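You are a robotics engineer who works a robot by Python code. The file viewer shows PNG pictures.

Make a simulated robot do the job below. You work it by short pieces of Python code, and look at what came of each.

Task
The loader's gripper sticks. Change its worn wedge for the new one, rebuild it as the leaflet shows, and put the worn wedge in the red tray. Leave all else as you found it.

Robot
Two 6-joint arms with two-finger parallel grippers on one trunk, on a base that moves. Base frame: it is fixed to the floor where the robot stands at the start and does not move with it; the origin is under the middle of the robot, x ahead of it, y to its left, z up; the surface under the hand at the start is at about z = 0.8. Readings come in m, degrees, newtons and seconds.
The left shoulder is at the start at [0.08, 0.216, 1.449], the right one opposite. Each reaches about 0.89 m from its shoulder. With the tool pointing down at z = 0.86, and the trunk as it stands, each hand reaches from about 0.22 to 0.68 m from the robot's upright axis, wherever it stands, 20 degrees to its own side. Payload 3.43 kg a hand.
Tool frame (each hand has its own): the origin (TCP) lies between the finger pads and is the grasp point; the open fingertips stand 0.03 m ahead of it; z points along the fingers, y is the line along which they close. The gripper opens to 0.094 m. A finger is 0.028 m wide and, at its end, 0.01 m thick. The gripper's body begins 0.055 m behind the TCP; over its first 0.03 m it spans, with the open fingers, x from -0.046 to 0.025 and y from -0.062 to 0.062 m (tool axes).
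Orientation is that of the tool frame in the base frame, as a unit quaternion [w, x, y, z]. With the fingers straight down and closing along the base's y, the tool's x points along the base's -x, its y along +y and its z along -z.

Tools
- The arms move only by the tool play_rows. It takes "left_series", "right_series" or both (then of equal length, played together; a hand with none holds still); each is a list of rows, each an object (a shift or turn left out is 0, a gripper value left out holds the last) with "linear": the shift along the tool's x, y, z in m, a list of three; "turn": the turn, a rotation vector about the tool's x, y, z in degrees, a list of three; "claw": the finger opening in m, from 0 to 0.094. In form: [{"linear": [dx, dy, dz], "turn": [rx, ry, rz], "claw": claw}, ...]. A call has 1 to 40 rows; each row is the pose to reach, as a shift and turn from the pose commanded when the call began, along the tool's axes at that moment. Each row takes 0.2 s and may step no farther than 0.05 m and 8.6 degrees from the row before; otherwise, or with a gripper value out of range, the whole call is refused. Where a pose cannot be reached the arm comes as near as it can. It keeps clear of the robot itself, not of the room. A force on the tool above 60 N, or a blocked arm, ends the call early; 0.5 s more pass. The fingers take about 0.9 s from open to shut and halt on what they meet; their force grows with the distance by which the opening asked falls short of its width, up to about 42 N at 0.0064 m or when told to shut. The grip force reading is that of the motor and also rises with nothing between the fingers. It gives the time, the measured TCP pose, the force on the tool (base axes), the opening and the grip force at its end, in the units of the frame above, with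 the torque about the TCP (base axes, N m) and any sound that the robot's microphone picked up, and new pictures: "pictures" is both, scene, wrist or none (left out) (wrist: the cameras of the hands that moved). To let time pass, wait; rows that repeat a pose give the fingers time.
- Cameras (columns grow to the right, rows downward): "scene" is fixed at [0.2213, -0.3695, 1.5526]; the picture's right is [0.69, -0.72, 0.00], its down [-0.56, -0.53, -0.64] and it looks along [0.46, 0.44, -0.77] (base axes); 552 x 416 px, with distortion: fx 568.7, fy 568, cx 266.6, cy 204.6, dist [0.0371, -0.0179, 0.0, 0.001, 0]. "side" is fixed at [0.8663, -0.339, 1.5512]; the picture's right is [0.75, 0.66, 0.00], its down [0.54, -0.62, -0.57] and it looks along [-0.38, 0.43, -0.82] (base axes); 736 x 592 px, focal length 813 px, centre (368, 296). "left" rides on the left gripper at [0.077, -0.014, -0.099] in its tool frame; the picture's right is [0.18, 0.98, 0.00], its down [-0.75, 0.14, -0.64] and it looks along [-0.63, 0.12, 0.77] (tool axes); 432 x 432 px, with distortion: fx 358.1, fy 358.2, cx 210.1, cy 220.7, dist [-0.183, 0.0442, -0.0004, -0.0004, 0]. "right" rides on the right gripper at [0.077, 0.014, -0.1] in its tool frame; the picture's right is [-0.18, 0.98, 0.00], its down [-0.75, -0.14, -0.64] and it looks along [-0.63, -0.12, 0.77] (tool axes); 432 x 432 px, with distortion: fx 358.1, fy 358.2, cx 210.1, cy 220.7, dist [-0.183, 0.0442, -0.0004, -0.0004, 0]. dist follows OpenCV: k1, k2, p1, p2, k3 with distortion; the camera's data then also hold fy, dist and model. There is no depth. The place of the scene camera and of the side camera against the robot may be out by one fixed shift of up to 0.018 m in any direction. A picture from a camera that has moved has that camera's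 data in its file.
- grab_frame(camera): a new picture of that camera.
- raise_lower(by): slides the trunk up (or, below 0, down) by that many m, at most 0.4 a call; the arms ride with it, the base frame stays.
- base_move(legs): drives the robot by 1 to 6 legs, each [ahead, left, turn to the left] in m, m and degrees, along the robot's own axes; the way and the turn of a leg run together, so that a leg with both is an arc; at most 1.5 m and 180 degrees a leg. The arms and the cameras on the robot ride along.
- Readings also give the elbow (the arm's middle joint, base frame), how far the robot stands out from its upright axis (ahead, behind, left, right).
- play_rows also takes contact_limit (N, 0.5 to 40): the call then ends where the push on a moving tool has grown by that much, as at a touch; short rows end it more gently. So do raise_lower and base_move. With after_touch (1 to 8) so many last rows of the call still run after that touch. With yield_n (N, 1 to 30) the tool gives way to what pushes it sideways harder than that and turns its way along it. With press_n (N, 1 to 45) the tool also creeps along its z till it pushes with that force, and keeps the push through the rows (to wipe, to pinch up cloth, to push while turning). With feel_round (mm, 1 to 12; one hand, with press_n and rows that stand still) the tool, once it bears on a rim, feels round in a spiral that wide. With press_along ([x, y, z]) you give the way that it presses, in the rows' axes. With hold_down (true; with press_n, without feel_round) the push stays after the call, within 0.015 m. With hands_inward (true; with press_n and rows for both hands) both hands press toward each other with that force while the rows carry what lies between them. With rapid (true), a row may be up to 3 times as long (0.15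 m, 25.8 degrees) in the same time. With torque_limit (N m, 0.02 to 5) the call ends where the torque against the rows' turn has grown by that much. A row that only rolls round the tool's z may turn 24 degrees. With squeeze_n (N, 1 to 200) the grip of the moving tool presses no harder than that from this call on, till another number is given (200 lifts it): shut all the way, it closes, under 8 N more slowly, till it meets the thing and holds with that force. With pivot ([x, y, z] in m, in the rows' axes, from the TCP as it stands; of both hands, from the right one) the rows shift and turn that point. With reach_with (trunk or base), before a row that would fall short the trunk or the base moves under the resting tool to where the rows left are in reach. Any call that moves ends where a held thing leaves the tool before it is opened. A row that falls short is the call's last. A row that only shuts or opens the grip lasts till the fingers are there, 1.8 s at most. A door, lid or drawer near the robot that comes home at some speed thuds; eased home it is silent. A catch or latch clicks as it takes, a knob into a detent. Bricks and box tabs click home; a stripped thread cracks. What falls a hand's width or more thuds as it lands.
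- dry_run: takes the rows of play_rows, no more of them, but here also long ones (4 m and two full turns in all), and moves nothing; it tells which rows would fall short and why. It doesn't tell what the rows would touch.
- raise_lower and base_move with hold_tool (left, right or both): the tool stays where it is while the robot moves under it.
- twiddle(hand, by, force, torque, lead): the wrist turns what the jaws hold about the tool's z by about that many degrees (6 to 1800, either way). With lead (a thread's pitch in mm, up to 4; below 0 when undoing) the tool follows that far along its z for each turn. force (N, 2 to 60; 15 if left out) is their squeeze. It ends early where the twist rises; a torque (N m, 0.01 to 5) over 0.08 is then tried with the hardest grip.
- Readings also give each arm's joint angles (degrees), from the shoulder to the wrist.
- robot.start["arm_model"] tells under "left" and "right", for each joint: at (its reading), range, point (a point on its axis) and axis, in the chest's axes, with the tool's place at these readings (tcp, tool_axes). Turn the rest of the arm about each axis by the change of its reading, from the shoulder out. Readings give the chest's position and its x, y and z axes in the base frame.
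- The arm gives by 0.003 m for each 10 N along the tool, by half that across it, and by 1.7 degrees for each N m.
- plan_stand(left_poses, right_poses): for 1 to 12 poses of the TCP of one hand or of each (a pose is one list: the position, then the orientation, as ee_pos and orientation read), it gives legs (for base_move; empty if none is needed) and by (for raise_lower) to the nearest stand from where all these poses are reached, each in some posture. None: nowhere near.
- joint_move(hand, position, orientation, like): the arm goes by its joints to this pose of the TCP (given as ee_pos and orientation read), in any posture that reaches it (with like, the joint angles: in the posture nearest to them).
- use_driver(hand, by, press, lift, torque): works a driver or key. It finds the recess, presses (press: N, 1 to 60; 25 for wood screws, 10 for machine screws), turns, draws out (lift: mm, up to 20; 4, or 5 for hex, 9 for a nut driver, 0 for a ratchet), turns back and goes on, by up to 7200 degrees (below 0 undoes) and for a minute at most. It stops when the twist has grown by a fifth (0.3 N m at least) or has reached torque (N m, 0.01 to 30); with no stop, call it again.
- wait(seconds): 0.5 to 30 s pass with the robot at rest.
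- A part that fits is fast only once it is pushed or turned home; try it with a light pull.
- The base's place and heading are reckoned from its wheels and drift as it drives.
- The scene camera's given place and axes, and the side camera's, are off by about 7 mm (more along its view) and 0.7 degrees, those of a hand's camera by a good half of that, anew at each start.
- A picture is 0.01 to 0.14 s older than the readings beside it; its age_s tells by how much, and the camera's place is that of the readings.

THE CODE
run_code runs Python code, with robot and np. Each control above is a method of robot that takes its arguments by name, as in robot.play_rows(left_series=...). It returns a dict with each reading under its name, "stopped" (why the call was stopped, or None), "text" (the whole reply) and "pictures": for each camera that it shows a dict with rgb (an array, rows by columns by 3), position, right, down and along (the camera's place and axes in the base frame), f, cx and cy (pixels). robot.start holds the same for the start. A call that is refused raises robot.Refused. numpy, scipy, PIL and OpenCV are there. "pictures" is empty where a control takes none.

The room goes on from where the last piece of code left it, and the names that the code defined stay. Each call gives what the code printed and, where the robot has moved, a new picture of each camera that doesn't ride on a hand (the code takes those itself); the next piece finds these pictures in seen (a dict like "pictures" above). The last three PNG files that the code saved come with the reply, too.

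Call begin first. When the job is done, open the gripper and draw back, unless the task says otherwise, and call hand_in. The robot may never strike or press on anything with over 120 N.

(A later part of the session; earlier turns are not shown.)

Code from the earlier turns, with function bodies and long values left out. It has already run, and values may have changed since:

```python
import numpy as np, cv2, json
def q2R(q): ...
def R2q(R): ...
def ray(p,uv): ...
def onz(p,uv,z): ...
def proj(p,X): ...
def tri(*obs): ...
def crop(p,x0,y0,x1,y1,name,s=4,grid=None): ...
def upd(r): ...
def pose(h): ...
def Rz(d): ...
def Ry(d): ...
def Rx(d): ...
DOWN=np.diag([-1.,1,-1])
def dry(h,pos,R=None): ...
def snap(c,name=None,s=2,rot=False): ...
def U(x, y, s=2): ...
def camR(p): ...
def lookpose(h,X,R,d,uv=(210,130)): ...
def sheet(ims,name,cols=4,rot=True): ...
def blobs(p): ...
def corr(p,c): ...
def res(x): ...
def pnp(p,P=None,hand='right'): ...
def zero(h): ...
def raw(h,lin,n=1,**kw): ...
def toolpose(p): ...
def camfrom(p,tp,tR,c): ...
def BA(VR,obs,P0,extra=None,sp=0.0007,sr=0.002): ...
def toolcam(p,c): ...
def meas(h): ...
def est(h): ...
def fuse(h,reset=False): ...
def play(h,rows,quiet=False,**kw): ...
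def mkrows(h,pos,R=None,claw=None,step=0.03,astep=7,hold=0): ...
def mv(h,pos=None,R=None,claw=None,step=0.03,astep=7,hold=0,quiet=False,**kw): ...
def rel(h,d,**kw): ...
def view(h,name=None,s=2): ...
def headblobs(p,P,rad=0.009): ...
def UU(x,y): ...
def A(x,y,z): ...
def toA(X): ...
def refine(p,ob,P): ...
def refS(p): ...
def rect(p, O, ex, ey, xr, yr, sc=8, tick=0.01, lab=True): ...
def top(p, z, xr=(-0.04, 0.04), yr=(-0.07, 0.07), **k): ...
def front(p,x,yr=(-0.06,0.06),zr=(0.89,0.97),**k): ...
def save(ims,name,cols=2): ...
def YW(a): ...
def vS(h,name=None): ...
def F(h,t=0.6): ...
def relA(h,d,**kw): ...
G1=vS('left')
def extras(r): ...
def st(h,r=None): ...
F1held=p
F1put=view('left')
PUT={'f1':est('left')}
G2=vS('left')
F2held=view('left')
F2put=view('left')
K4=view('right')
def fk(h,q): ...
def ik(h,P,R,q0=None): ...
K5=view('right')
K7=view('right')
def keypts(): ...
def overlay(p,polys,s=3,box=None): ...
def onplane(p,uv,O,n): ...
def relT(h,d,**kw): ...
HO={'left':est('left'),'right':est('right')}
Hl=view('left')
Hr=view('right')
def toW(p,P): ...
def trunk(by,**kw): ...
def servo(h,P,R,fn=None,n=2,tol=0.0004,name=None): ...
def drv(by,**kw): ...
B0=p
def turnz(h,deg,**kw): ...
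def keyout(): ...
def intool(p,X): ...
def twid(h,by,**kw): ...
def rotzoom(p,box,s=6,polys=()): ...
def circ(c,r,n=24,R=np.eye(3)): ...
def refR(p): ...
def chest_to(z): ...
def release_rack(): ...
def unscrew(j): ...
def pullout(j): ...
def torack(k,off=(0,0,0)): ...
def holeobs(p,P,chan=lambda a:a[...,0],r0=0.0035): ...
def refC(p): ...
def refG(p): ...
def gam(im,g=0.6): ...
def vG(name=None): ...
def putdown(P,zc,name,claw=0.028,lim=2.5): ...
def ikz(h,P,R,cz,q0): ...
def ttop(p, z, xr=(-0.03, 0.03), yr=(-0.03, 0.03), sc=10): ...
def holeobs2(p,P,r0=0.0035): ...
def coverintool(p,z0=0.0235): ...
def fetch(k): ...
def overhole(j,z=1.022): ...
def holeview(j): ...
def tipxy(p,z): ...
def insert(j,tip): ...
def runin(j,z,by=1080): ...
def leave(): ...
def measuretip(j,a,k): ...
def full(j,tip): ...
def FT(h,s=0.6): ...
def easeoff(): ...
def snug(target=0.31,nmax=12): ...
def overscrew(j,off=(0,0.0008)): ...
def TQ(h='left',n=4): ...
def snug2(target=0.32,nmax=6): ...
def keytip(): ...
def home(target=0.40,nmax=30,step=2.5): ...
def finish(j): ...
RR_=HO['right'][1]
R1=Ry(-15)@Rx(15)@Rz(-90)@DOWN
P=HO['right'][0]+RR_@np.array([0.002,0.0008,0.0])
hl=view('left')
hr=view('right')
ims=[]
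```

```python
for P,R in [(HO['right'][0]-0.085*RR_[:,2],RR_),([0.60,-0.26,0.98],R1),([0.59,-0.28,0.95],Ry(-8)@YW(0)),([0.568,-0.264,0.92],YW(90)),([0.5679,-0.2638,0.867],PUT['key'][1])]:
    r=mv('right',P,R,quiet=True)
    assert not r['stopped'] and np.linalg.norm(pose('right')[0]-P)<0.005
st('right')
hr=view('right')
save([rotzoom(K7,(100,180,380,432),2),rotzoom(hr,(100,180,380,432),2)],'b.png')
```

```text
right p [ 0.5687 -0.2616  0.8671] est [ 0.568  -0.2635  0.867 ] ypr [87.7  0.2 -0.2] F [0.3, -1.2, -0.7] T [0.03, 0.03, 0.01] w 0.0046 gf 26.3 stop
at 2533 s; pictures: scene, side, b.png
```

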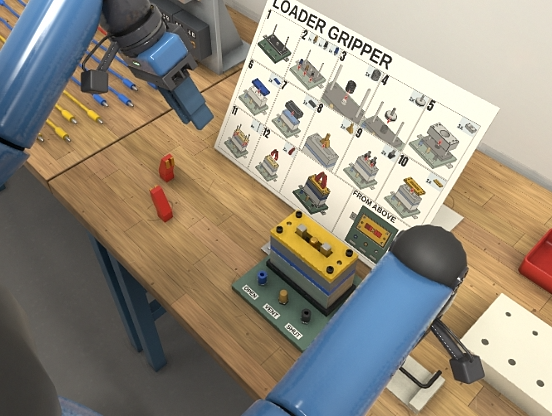

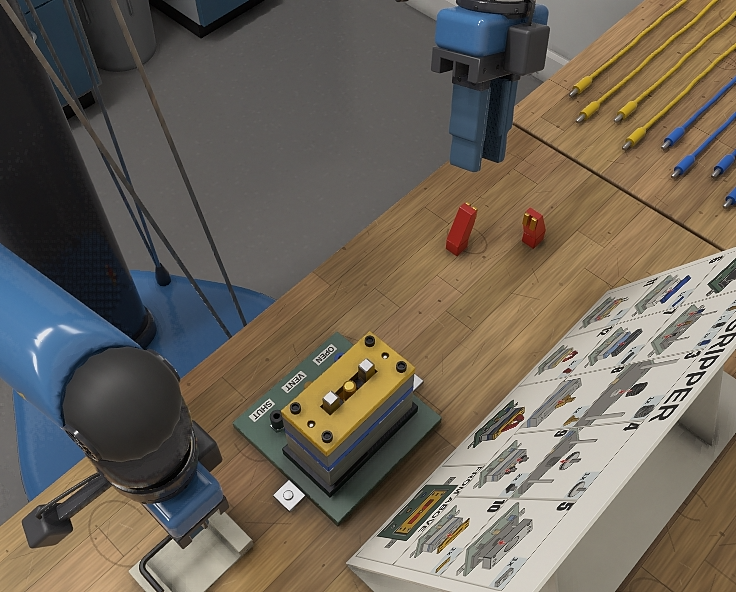

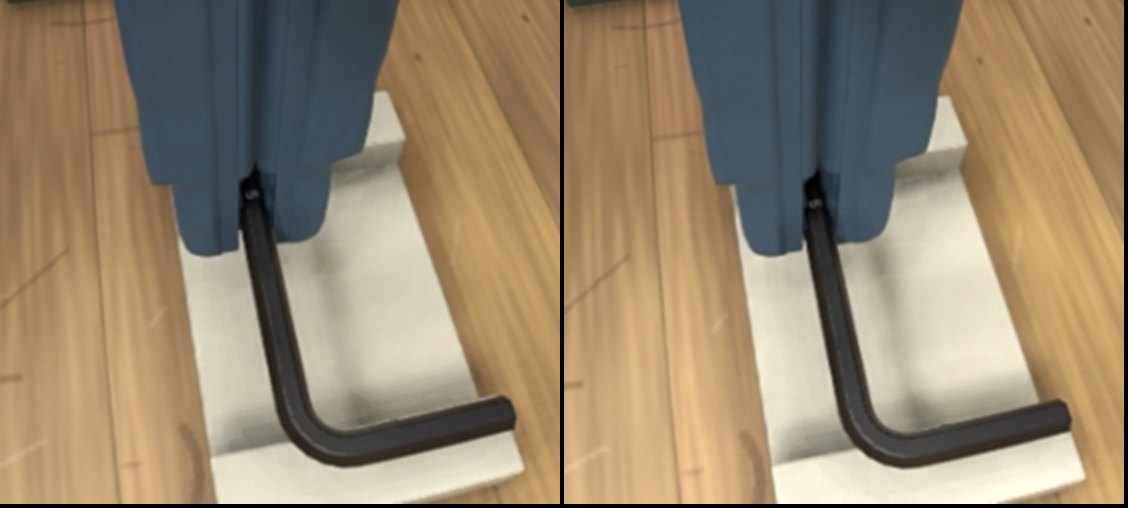

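```python
rel('right',(0,-0.0012,-0.018),step=0.006,quiet=True)
r=rel('right',(0,0,-0.016),step=0.001,contact_limit=2)
print(F('right'))
if r['stopped']:
    mv('right',claw=0.02,hold=2)
    k=view('right')
    rel('right',(0,0,0.06),step=0.01)
    k2=view('right')
    save([rotzoom(K5,(100,130,380,432),2),rotzoom(k,(100,130,380,432),2),rotzoom(K4,(100,130,380,432),2),rotzoom(k2,(100,130,380,432),2)],'b.png')
```

```text
right p [ 0.567  -0.2663  0.8408] est [ 0.567  -0.2663  0.8408] ypr [87.7  0.1 -0.1] F [-0.1, 0.5, 1.1] T [0.04, 0.0, 0.01] w 0.0046 gf 26.1 stop stopped in row 12 (right hand): the force on the tool changed by as much as was asked; the
[-0.18 -0.04  1.15]
right p [ 0.5676 -0.2654  0.8406] est [ 0.5673 -0.2659  0.8407] ypr [87.7  0.1 -0.1] F [0.22, 0.08, 0.47] T [-0.03, -0.02, -0.01] w 0.0194 gf 0.1 stop 
right p [ 0.5676 -0.2639  0.9015] est [ 0.5674 -0.2652  0.901 ] ypr [87.7  0.1 -0.2] F [0.1, 0.8, -0.8] T [0.0, -0.01, -0.02] w 0.0194 gf 0.1 stop
at 2542 s; pictures: scene, side, b.png
```

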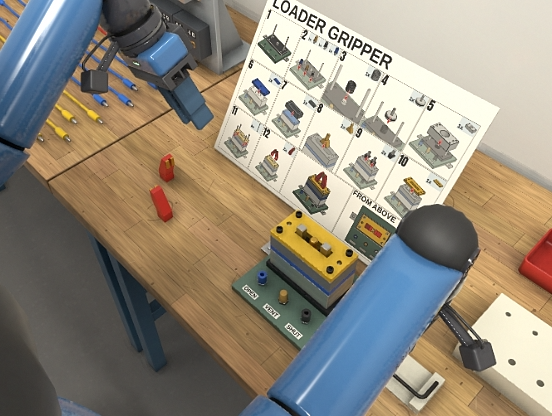

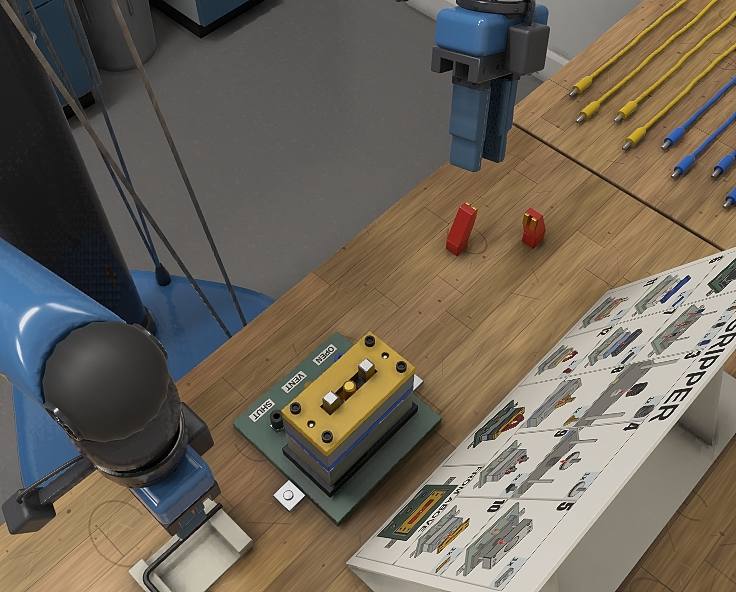

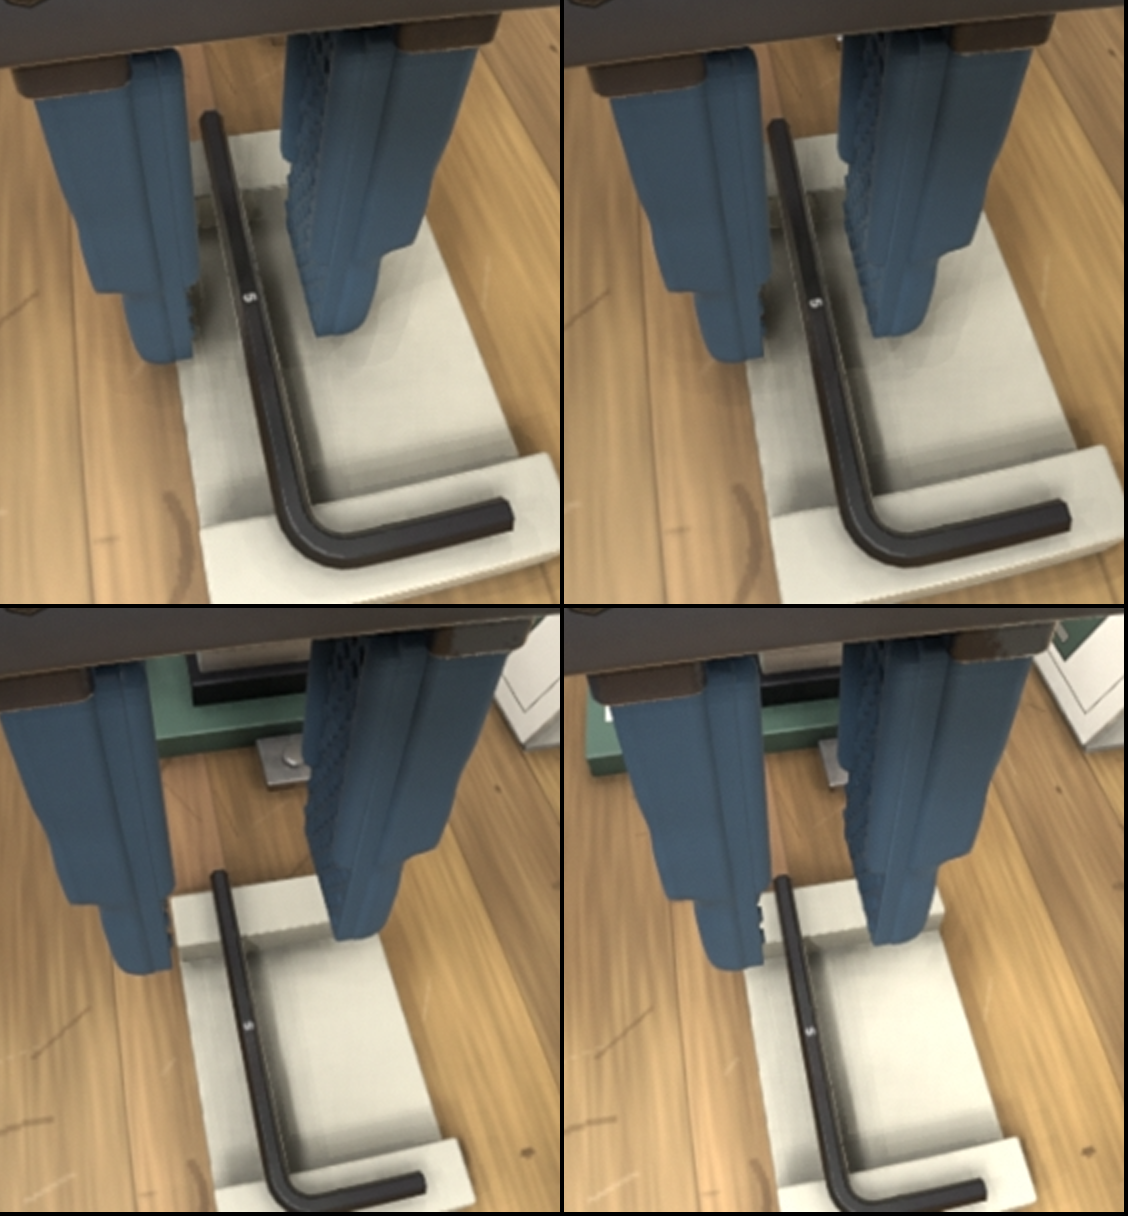

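```python
mv('right',[0.57,-0.30,0.94],YW(45),quiet=True)
mv('right',[0.58,-0.36,0.95],YW(0))
for n in ['G1','F1held','F1put','G2','F2held','F2put']:
    v=globals()[n]; print(n,v['hand'],v['tp'],toA(v['tp']),[k for k in v if k!='rgb'])
save([rotzoom(v,(100,130,340,432),2) for v in (G1,F1held,F1put)],'a.png')
save([rotzoom(v,(100,130,340,432),2) for v in (G2,F2held,F2put)],'b.png')
print(PUT['f1'],PUT['f2'])
```

```text
right p [ 0.5809 -0.3599  0.9499] est [ 0.5802 -0.36    0.95  ] ypr [-2.2  0.   0.1] F [-1.1, 0.2, 1.1] T [0.02, 0.02, -0.01] w 0.0194 gf 0.0 stop 
G1 left [ 0.6097 -0.0673  0.9475] [-0.0002  0.0227  0.9475] ['position', 'right', 'down', 'along', 'f', 'cx', 'cy', 'fy', 'dist', 'model', 'age_s', 'tp', 'tR', 'hand', 'raw', 'dx']
F1held left [0.6004 0.2403 0.843 ] [-0.0218  0.3297  0.843 ] ['position', 'right', 'down', 'along', 'f', 'cx', 'cy', 'fy', 'dist', 'model', 'age_s', 'tp', 'tR', 'hand', 'raw']
F1put left [0.6006 0.2404 0.8427] [-0.0216  0.3298  0.8427] ['position', 'right', 'down', 'along', 'f', 'cx', 'cy', 'fy', 'dist', 'model', 'age_s', 'tp', 'tR', 'hand', 'raw']
G2 left [ 0.6081 -0.1132  0.9464] [ 0.0001 -0.0232  0.9464] ['position', 'right', 'down', 'along', 'f', 'cx', 'cy', 'fy', 'dist', 'model', 'age_s', 'tp', 'tR', 'hand', 'raw', 'dx']
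F2held left [0.5392 0.1708 0.8417] [-0.0801  0.2578  0.8417] ['position', 'right', 'down', 'along', 'f', 'cx', 'cy', 'fy', 'dist', 'model', 'age_s', 'tp', 'tR', 'hand', 'raw']
F2put left [0.5394 0.1708 0.8414] [-0.0799  0.2578  0.8414] ['position', 'right', 'down', 'along', 'f', 'cx', 'cy', 'fy', 'dist', 'model', 'age_s', 'tp', 'tR', 'hand', 'raw']
(array([0.6004, 0.2403, 0.8427]), array([[ 0.0396,  0.9992, -0.    ],
       [ 0.9992, -0.0396, -0.0014],
       [-0.0014,  0.    , -1.    ]])) (array([0.54  , 0.1709, 0.841 ]), array([[-0.0424, -0.9991,  0.0014],
       [-0.9991,  0.0424, -0.0014],
       [ 0.0014, -0.0014, -1.    ]]))
at 2546 s; pictures: scene, side, a.png, b.png
```

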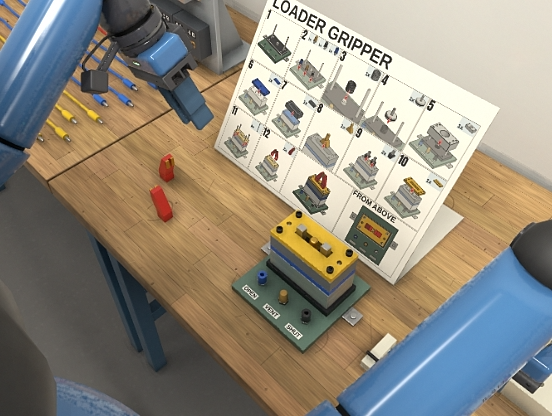

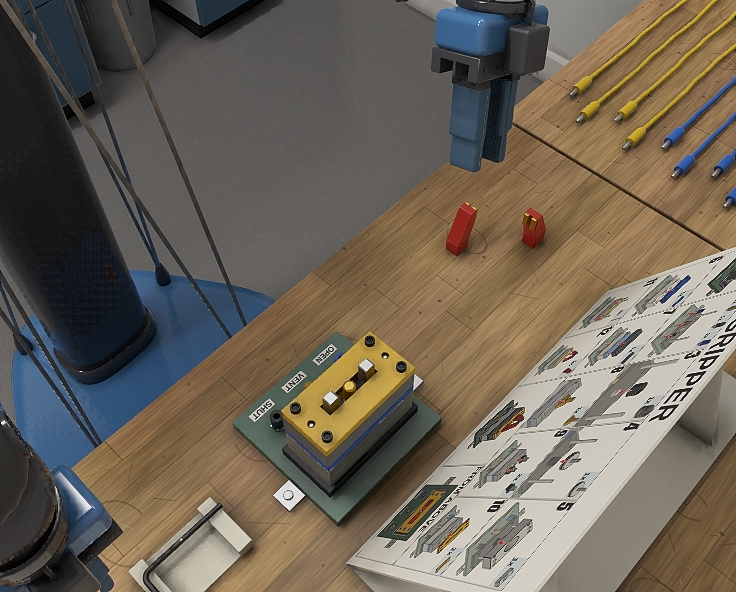

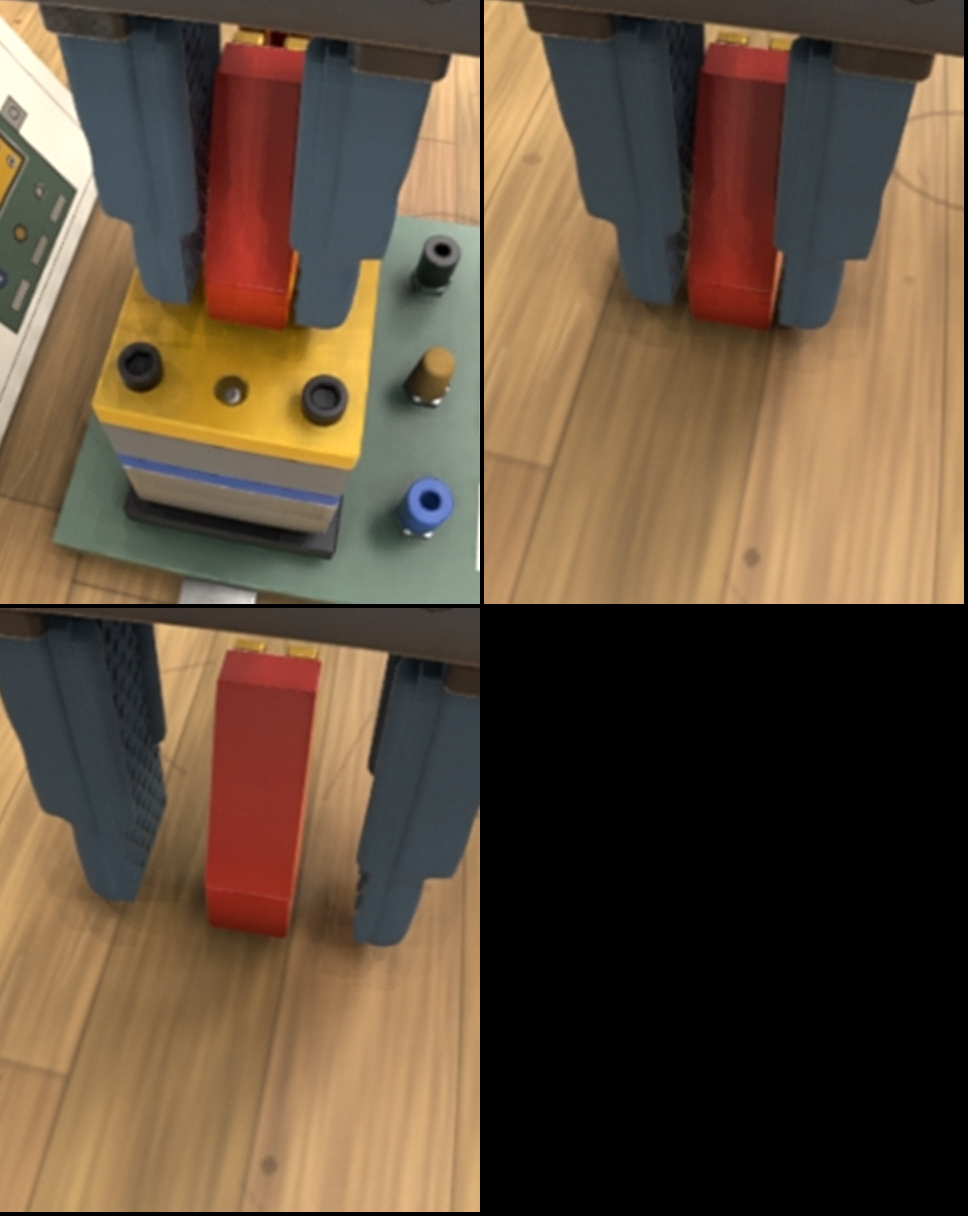

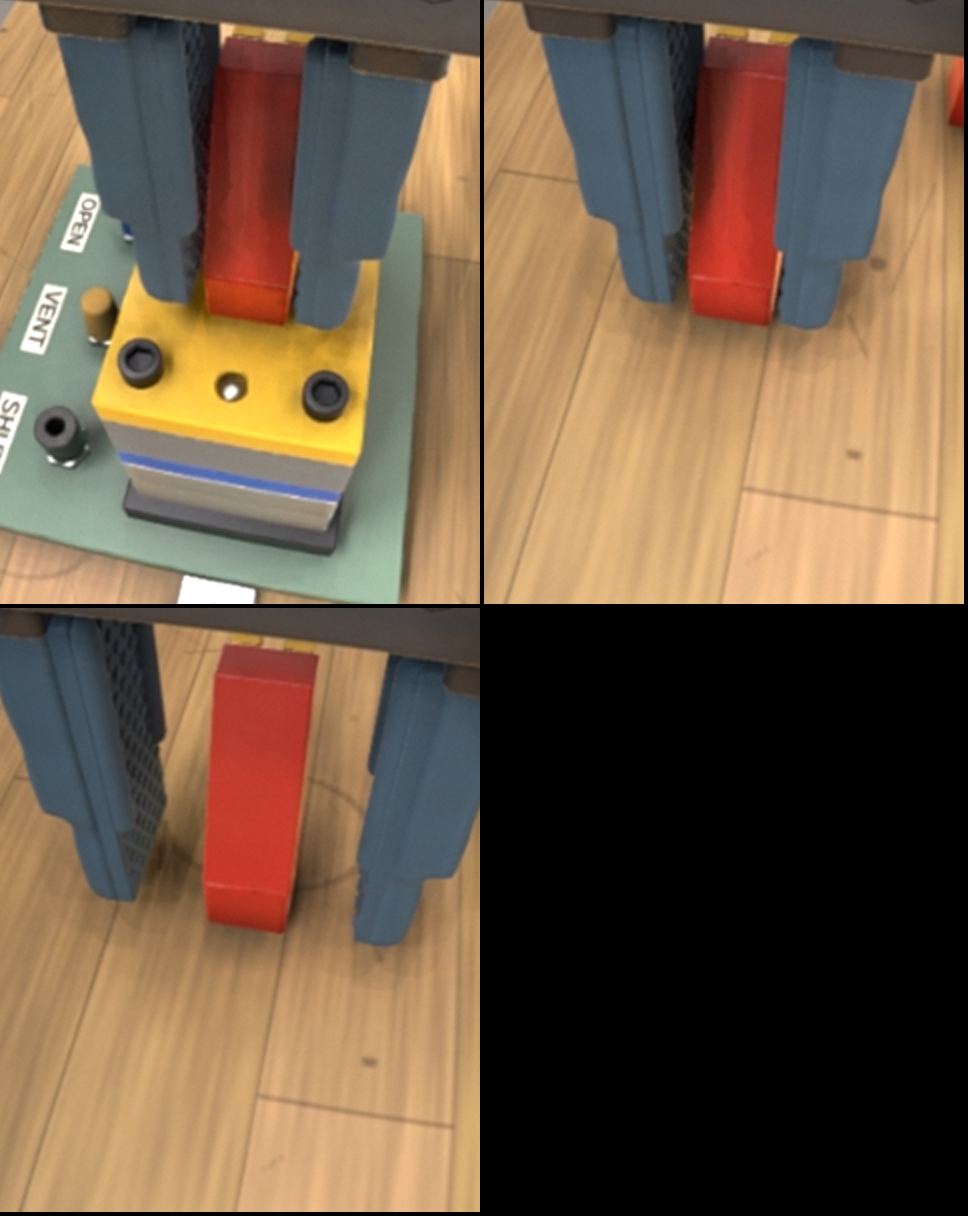

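```python
mv('left',[0.58,0.08,1.01],Ry(-8)@YW(0),claw=0.04,quiet=True)
mv('left',A(0.015,0.0,0.975),YW(0))
v=refS(view('left','a.png'))
print(toA(B0['tp']),toA(v['tp']))
B0r=refS(B0)
save([top(B0r,0.917,xr=(-0.02,0.02),yr=(-0.04,0.04),sc=12,tick=0.005),top(v,0.917,xr=(-0.02,0.02),yr=(-0.04,0.04),sc=12,tick=0.005)],'b.png',cols=1)
```

```text
left p [ 0.6257 -0.0888  0.9759] est [ 0.6242 -0.0904  0.9751] ypr [-2.1  0.1  0.1] F [0.1, 0.0, -0.4] T [-0.01, 0.0, -0.01] w 0.04 gf 0.0 stop 
[-0.0201  0.0482  1.0158] [0.0162 0.002  0.9766]
at 2550 s; pictures: scene, side, a.png, b.png
```

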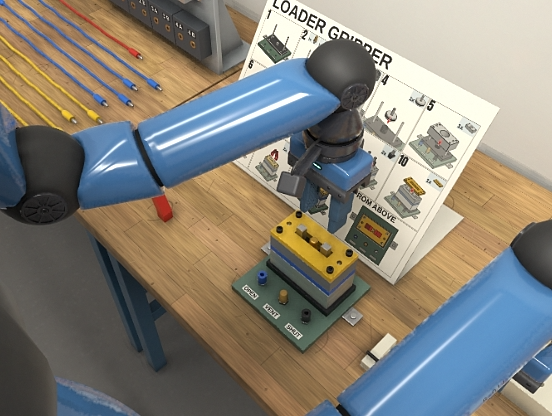

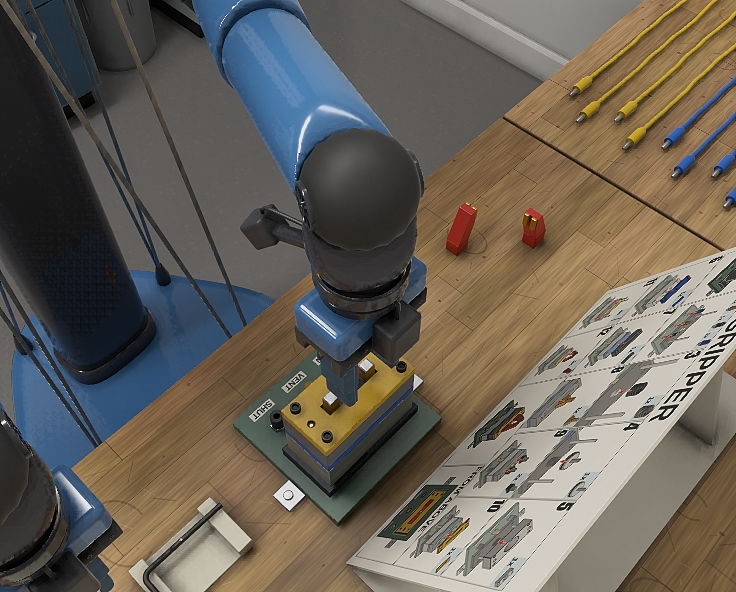

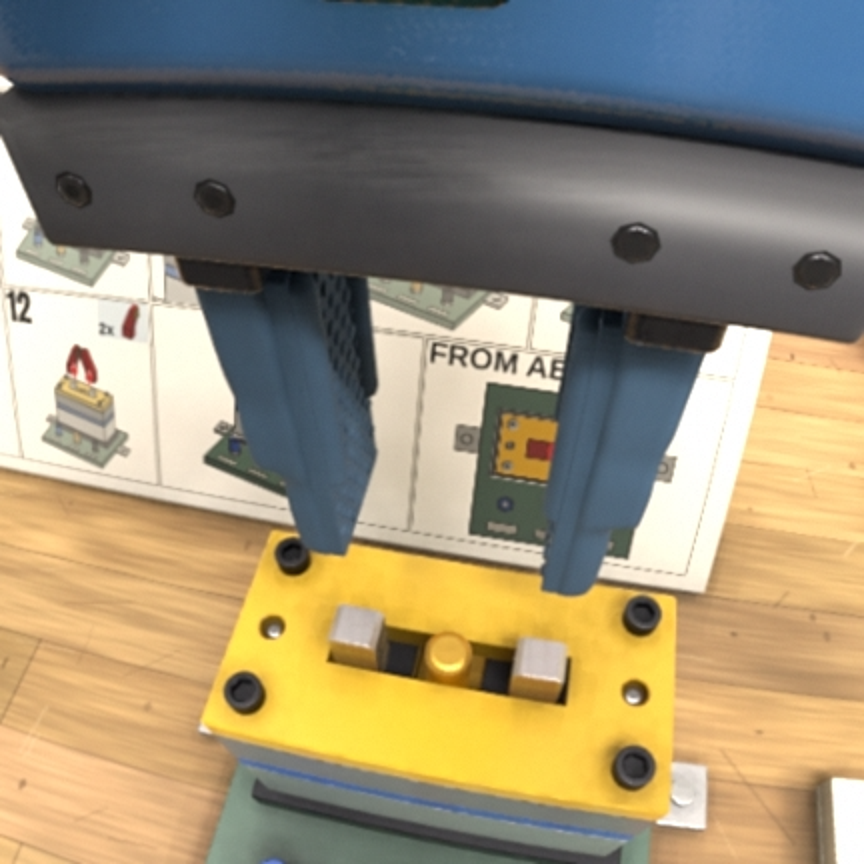

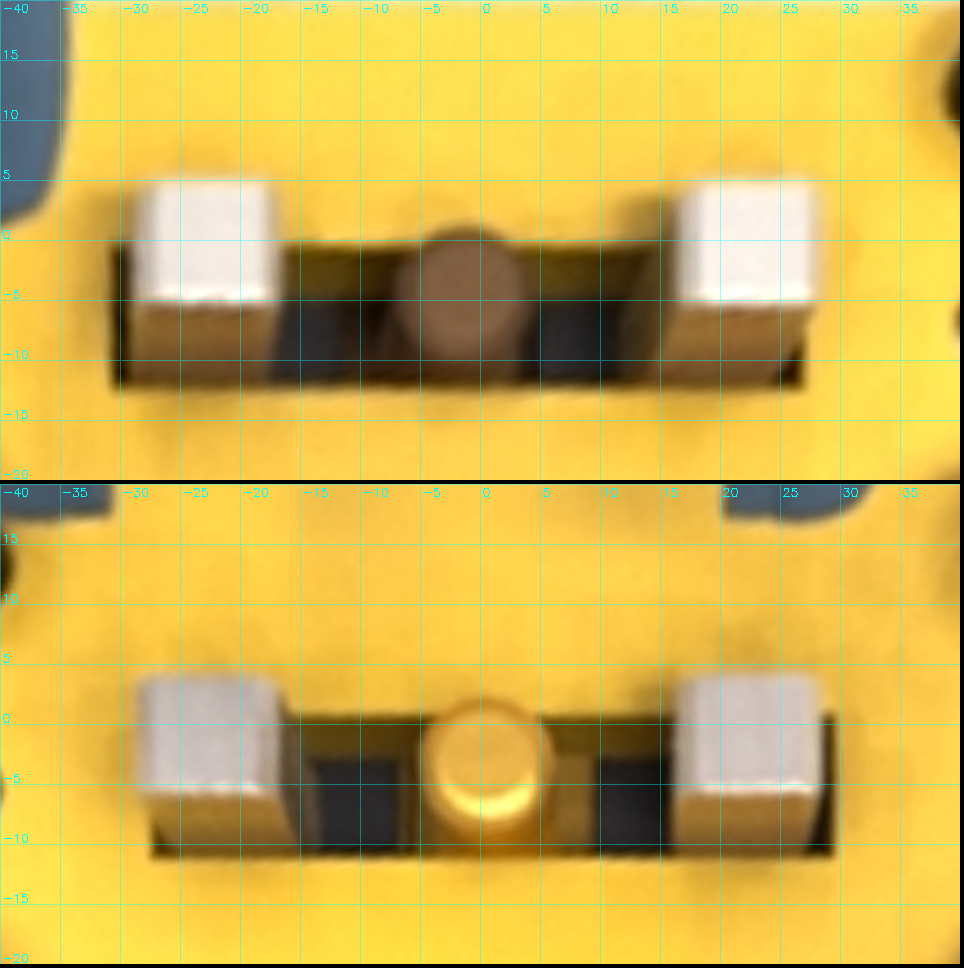

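```python
P2,R2=PUT['f2']
mv('left',[0.58,0.05,0.975],YW(30),quiet=True)
mv('left',[P2[0],P2[1],0.93],R2,claw=0.04,quiet=True)
mv('left',[P2[0],P2[1],0.90],R2,quiet=True)
r=mv('left',P2,R2,step=0.005,contact_limit=3)
v=view('left')
def cmp(a,b,name='b.png',box=(150,130,290,330),s=4):
    A_=rotzoom(a,box,s);B_=rotzoom(b,box,s); save([A_,B_],name)
cmp(F2put,v)
def redm(p):
    im=p['rgb'][::-1,::-1].astype(float); return np.clip(((im[...,0]-im[...,1])/(im[...,0]+im[...,1]+1)-0.25)/0.15,0,1)
def edges(p):
    m=redm(p)[140:320,205:245]; out=[]
    m=redm(p)
    for c in (222,228): 
        col=m[225:320,c]; bot=225+col.sum()
        col=m[140:200,c+12]; tp_=200-col.sum(); out+= [tp_,bot]
    for rr in (200,260):
        row=m[rr,185:230]; out.append(230-row.sum())
    return np.round(out,1)
for q in (G2,F2held,F2put,v): print(edges(q))
```

```text
left p [0.5382 0.1717 0.8408] est [0.5397 0.171  0.841 ] ypr [87.5  0.2 -0.1] F [0.4, -0.1, -0.1] T [0.0, 0.01, -0.01] w 0.04 gf 0.0 stop 
[158.4 289.8 159.7 290.8 201.5 201.6]
[156.8 290.4 154.6 291.3 202.  201.1]
[152.  290.1 153.2 291.1 205.3 201.2]
[153.1 291.2 154.  292.1 205.3 201. ]
at 2558 s; pictures: scene, side, b.png
```

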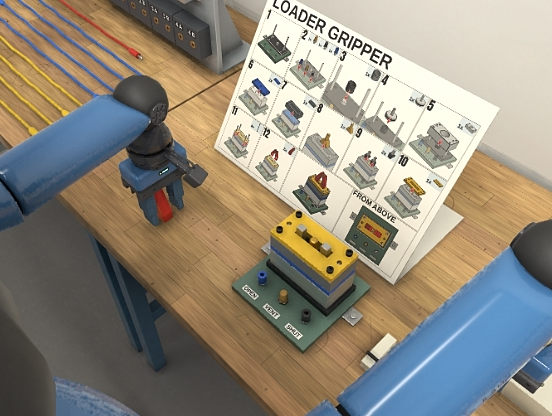

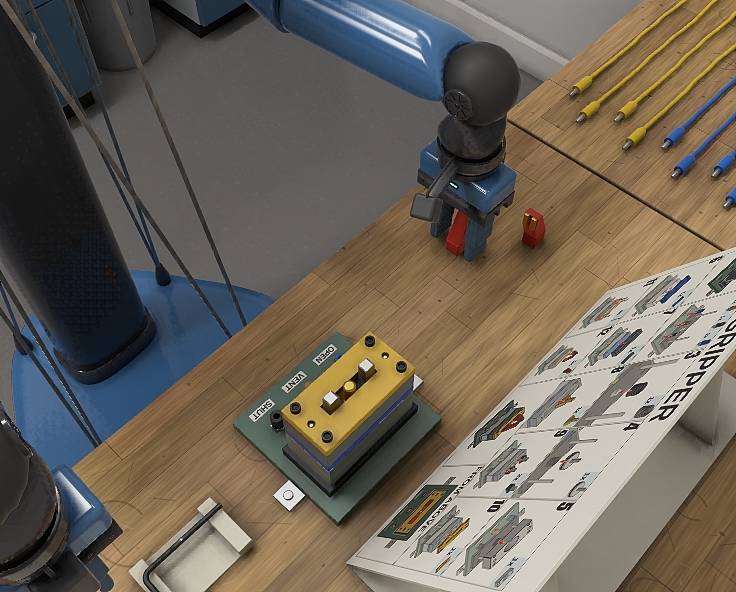

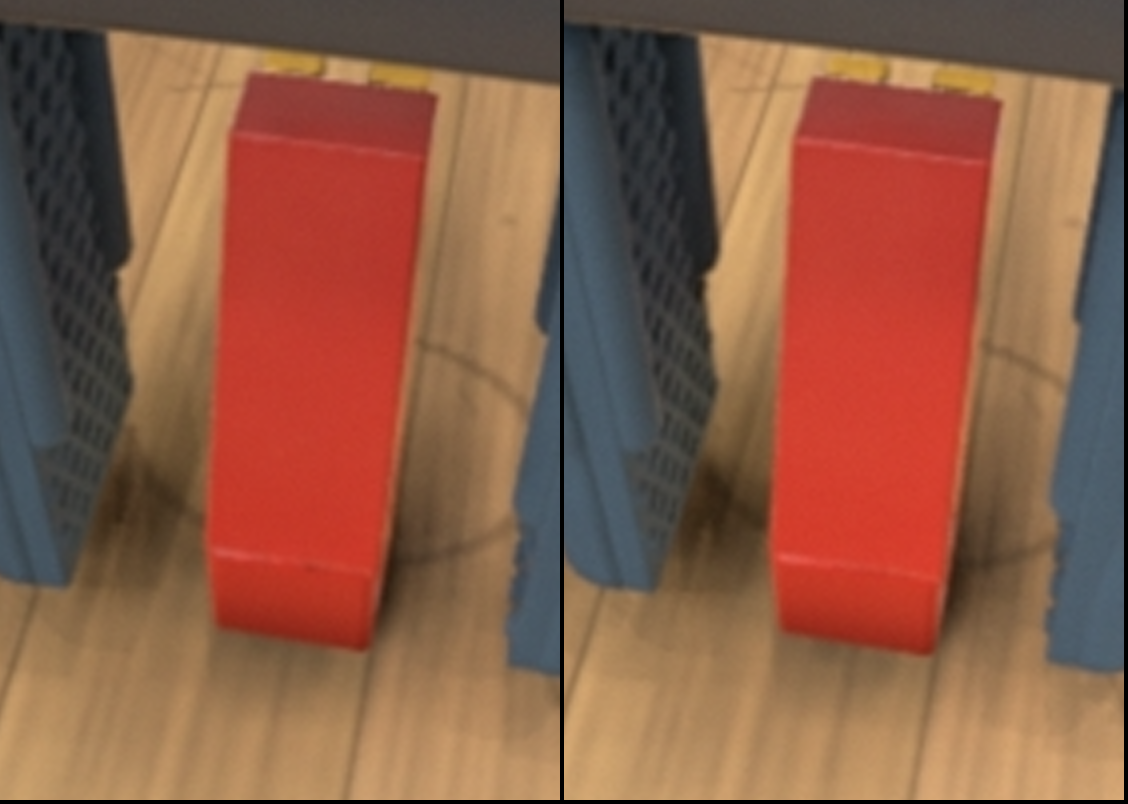

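```python
mv('left',claw=0.0,hold=2,squeeze_n=30)
v1=view('left')
r=rel('left',(0,0,0.04),step=0.005,contact_limit=5)
mv('left',[0.55,0.12,0.975],quiet=True)
v2=view('left')
for q in (G2,F2held,v1,v2): print(edges(q))
save([rotzoom(q,(170,130,280,310),4) for q in (G2,v1,v2)],'b.png',cols=3)
```

```text
left p [0.5385 0.1717 0.8413] est [0.5396 0.1711 0.8411] ypr [87.5  0.2 -0.1] F [-0.26, 0.08, 0.54] T [-0.03, 0.04, 0.03] w 0.0215 gf 24.8 stop 
left p [0.5393 0.171  0.8806] est [0.5396 0.1711 0.881 ] ypr [87.5  0.2 -0.1] F [-0.5, 0.6, -0.3] T [-0.01, 0.03, 0.02] w 0.0215 gf 25.0 stop 
[158.4 289.8 159.7 290.8 201.5 201.6]
[156.8 290.4 154.6 291.3 202.  201.1]
[156.3 291.4 155.1 292.3 202.  200.9]
[156.3 290.9 154.9 291.9 202.6 202.6]
at 2564 s; pictures: scene, side, b.png
```

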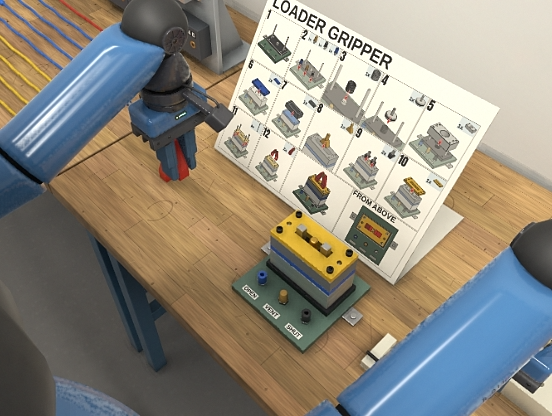

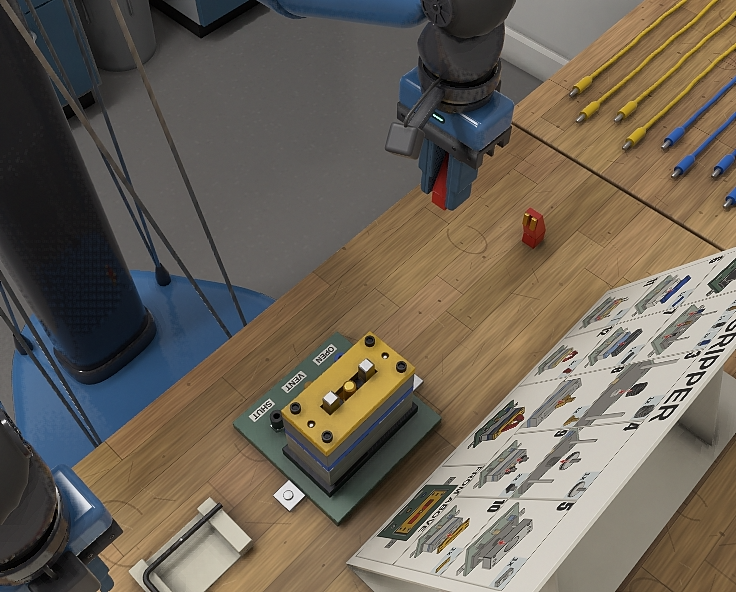

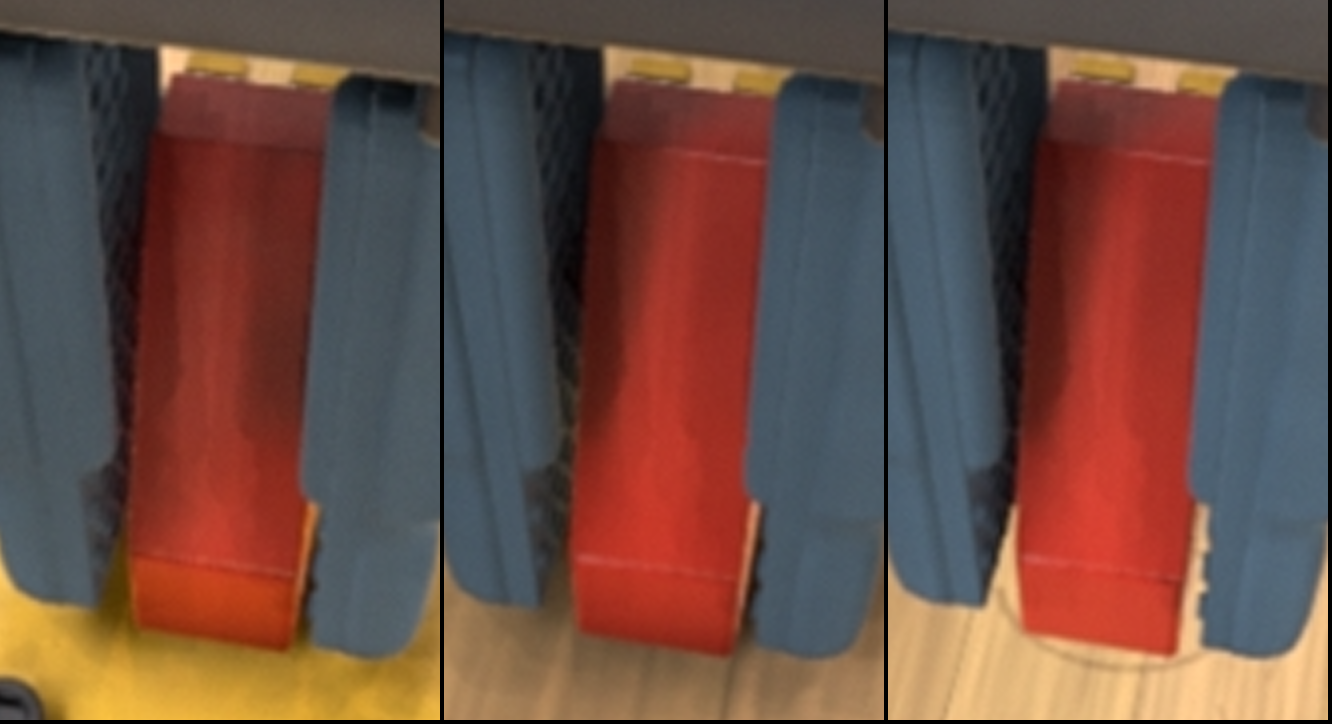

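```python
mv('left',A(0.0,-0.0227,0.978),YW(90),step=0.02,quiet=True)
p=servo('left',A(0.0001,-0.0227,0.9635),YW(90),n=3,tol=0.0003,name='a.png')
r=rel('left',(0,0,-0.017),step=0.001,contact_limit=3)
print(F('left'))
v=refS(view('left')); print(toA(v['tp']),edges(v))
save([rotzoom(q,(120,130,320,400),3) for q in (G2,v)],'b.png')
```

```text
servo err [0.1653 0.0264 0.0169] iters 1
left p [ 0.6069 -0.1145  0.9461] est [ 0.6077 -0.1137  0.9466] ypr [87.9  0.2 -0. ] F [1.1, -0.2, -0.7] T [-0.01, -0.05, -0.02] w 0.0215 gf 25.3 stop 
  >> ['heard: snap']
[ 0.2   0.4  -1.01]
[-0.0006 -0.023   0.947 ] [157.5 291.2 156.6 292.2 200.7 200.3]
at 2574 s; pictures: scene, side, a.png, b.png
```

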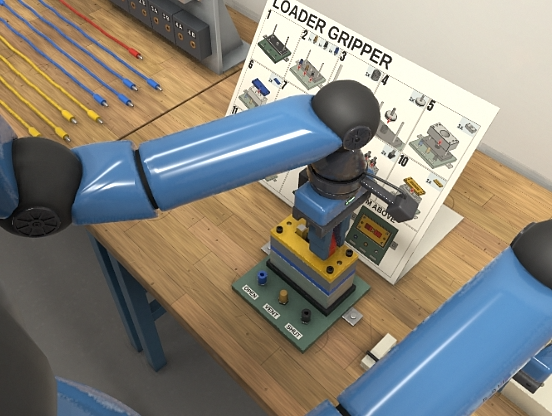

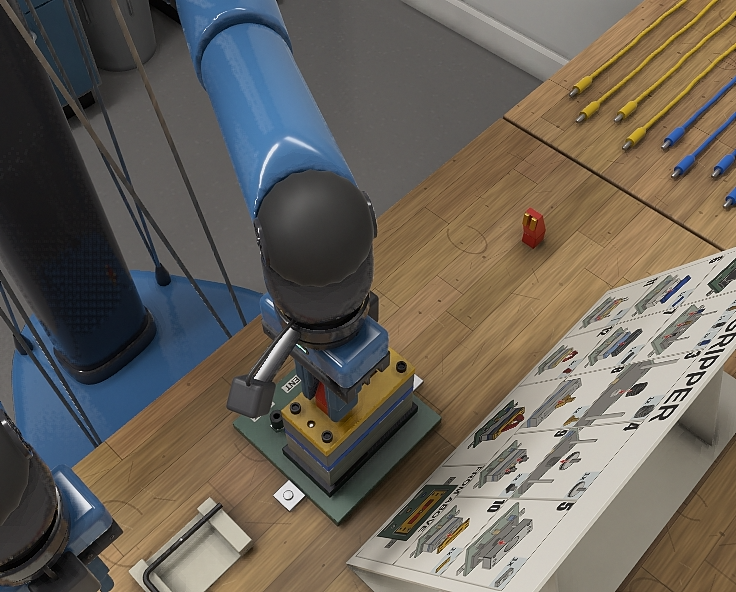

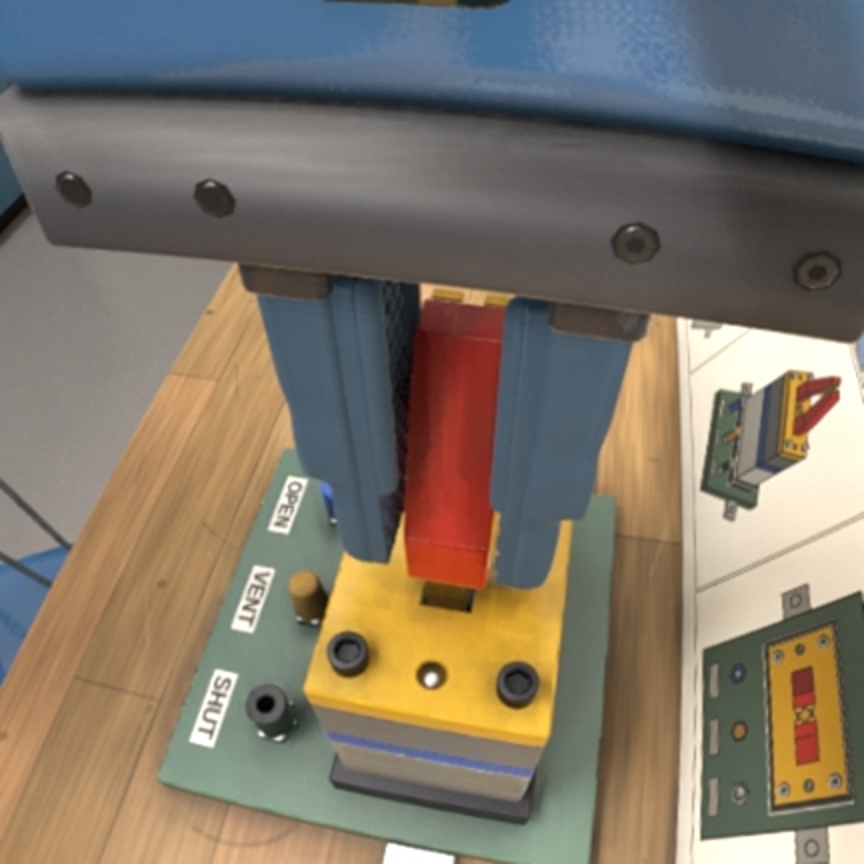

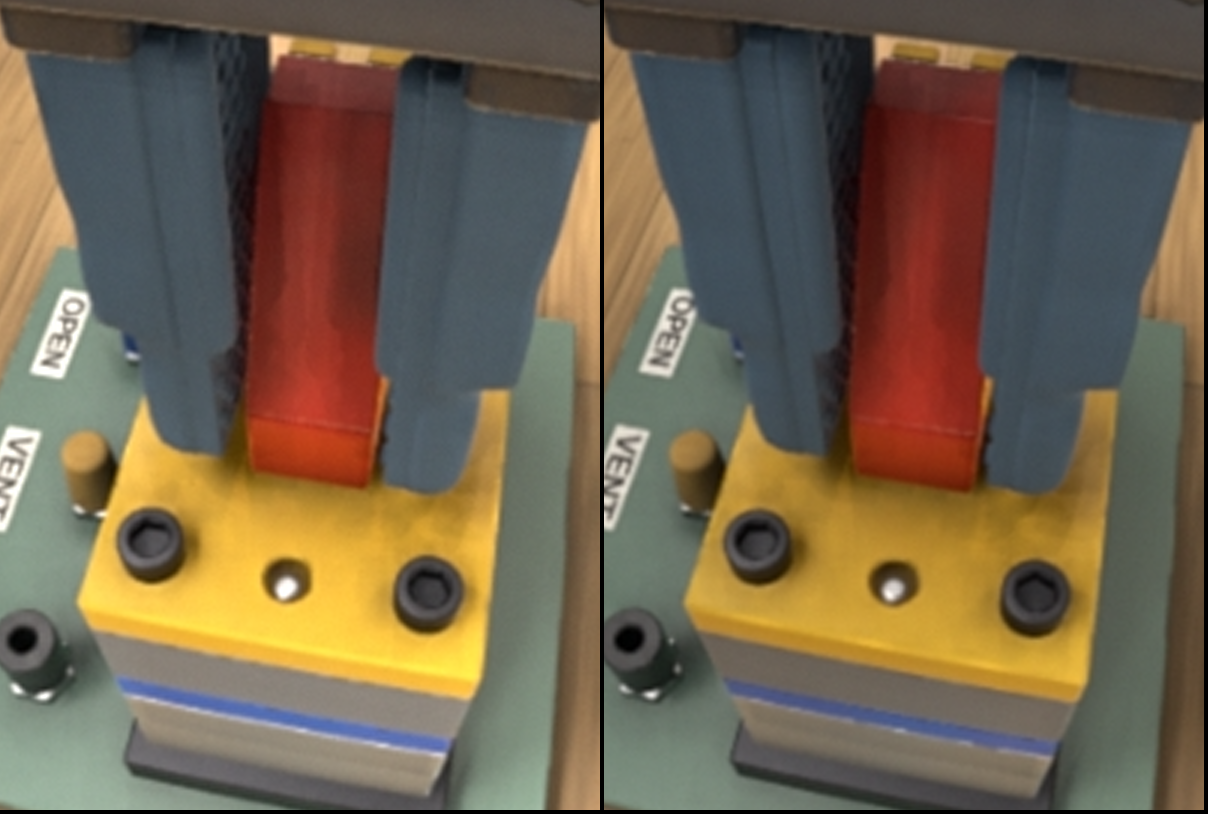

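```python
r=rel('left',(0,0,-0.003),step=0.0005,contact_limit=4); print(F('left'),toA(refS(view('left'))['tp']))
r=rel('left',(0,0,0.0025),step=0.0005,contact_limit=5); print(F('left'),toA(refS(view('left'))['tp']))
v=view('left'); print(edges(v))
save([rotzoom(q,(120,130,320,400),3) for q in (G2,v)],'b.png')
```

```text
left p [ 0.6069 -0.1144  0.9461] est [ 0.6069 -0.1144  0.9461] ypr [87.9  0.2  0.1] F [0.2, 0.3, 0.4] T [-0.01, -0.04, -0.02] w 0.0215 gf 25.4 stop stopped in row 5 (left hand): the force on the tool changed by as much as was asked; the c
[-0.64 -0.03  1.07] [-0.0005 -0.0229  0.9469]
left p [ 0.6073 -0.1147  0.9464] est [ 0.6073 -0.1147  0.9464] ypr [87.9  0.2 -0. ] F [-0.5, -0.4, -1.8] T [-0.03, 0.03, -0.02] w 0.0215 gf 24.9 stop stopped in row 4 (left hand): the force on the tool changed by as much as was asked; the c
[ 0.    0.05 -2.13] [-0.0002 -0.0231  0.9473]
[158.1 291.2 156.5 292.2 201.1 200.8]
at 2580 s; pictures: scene, side, b.png
```

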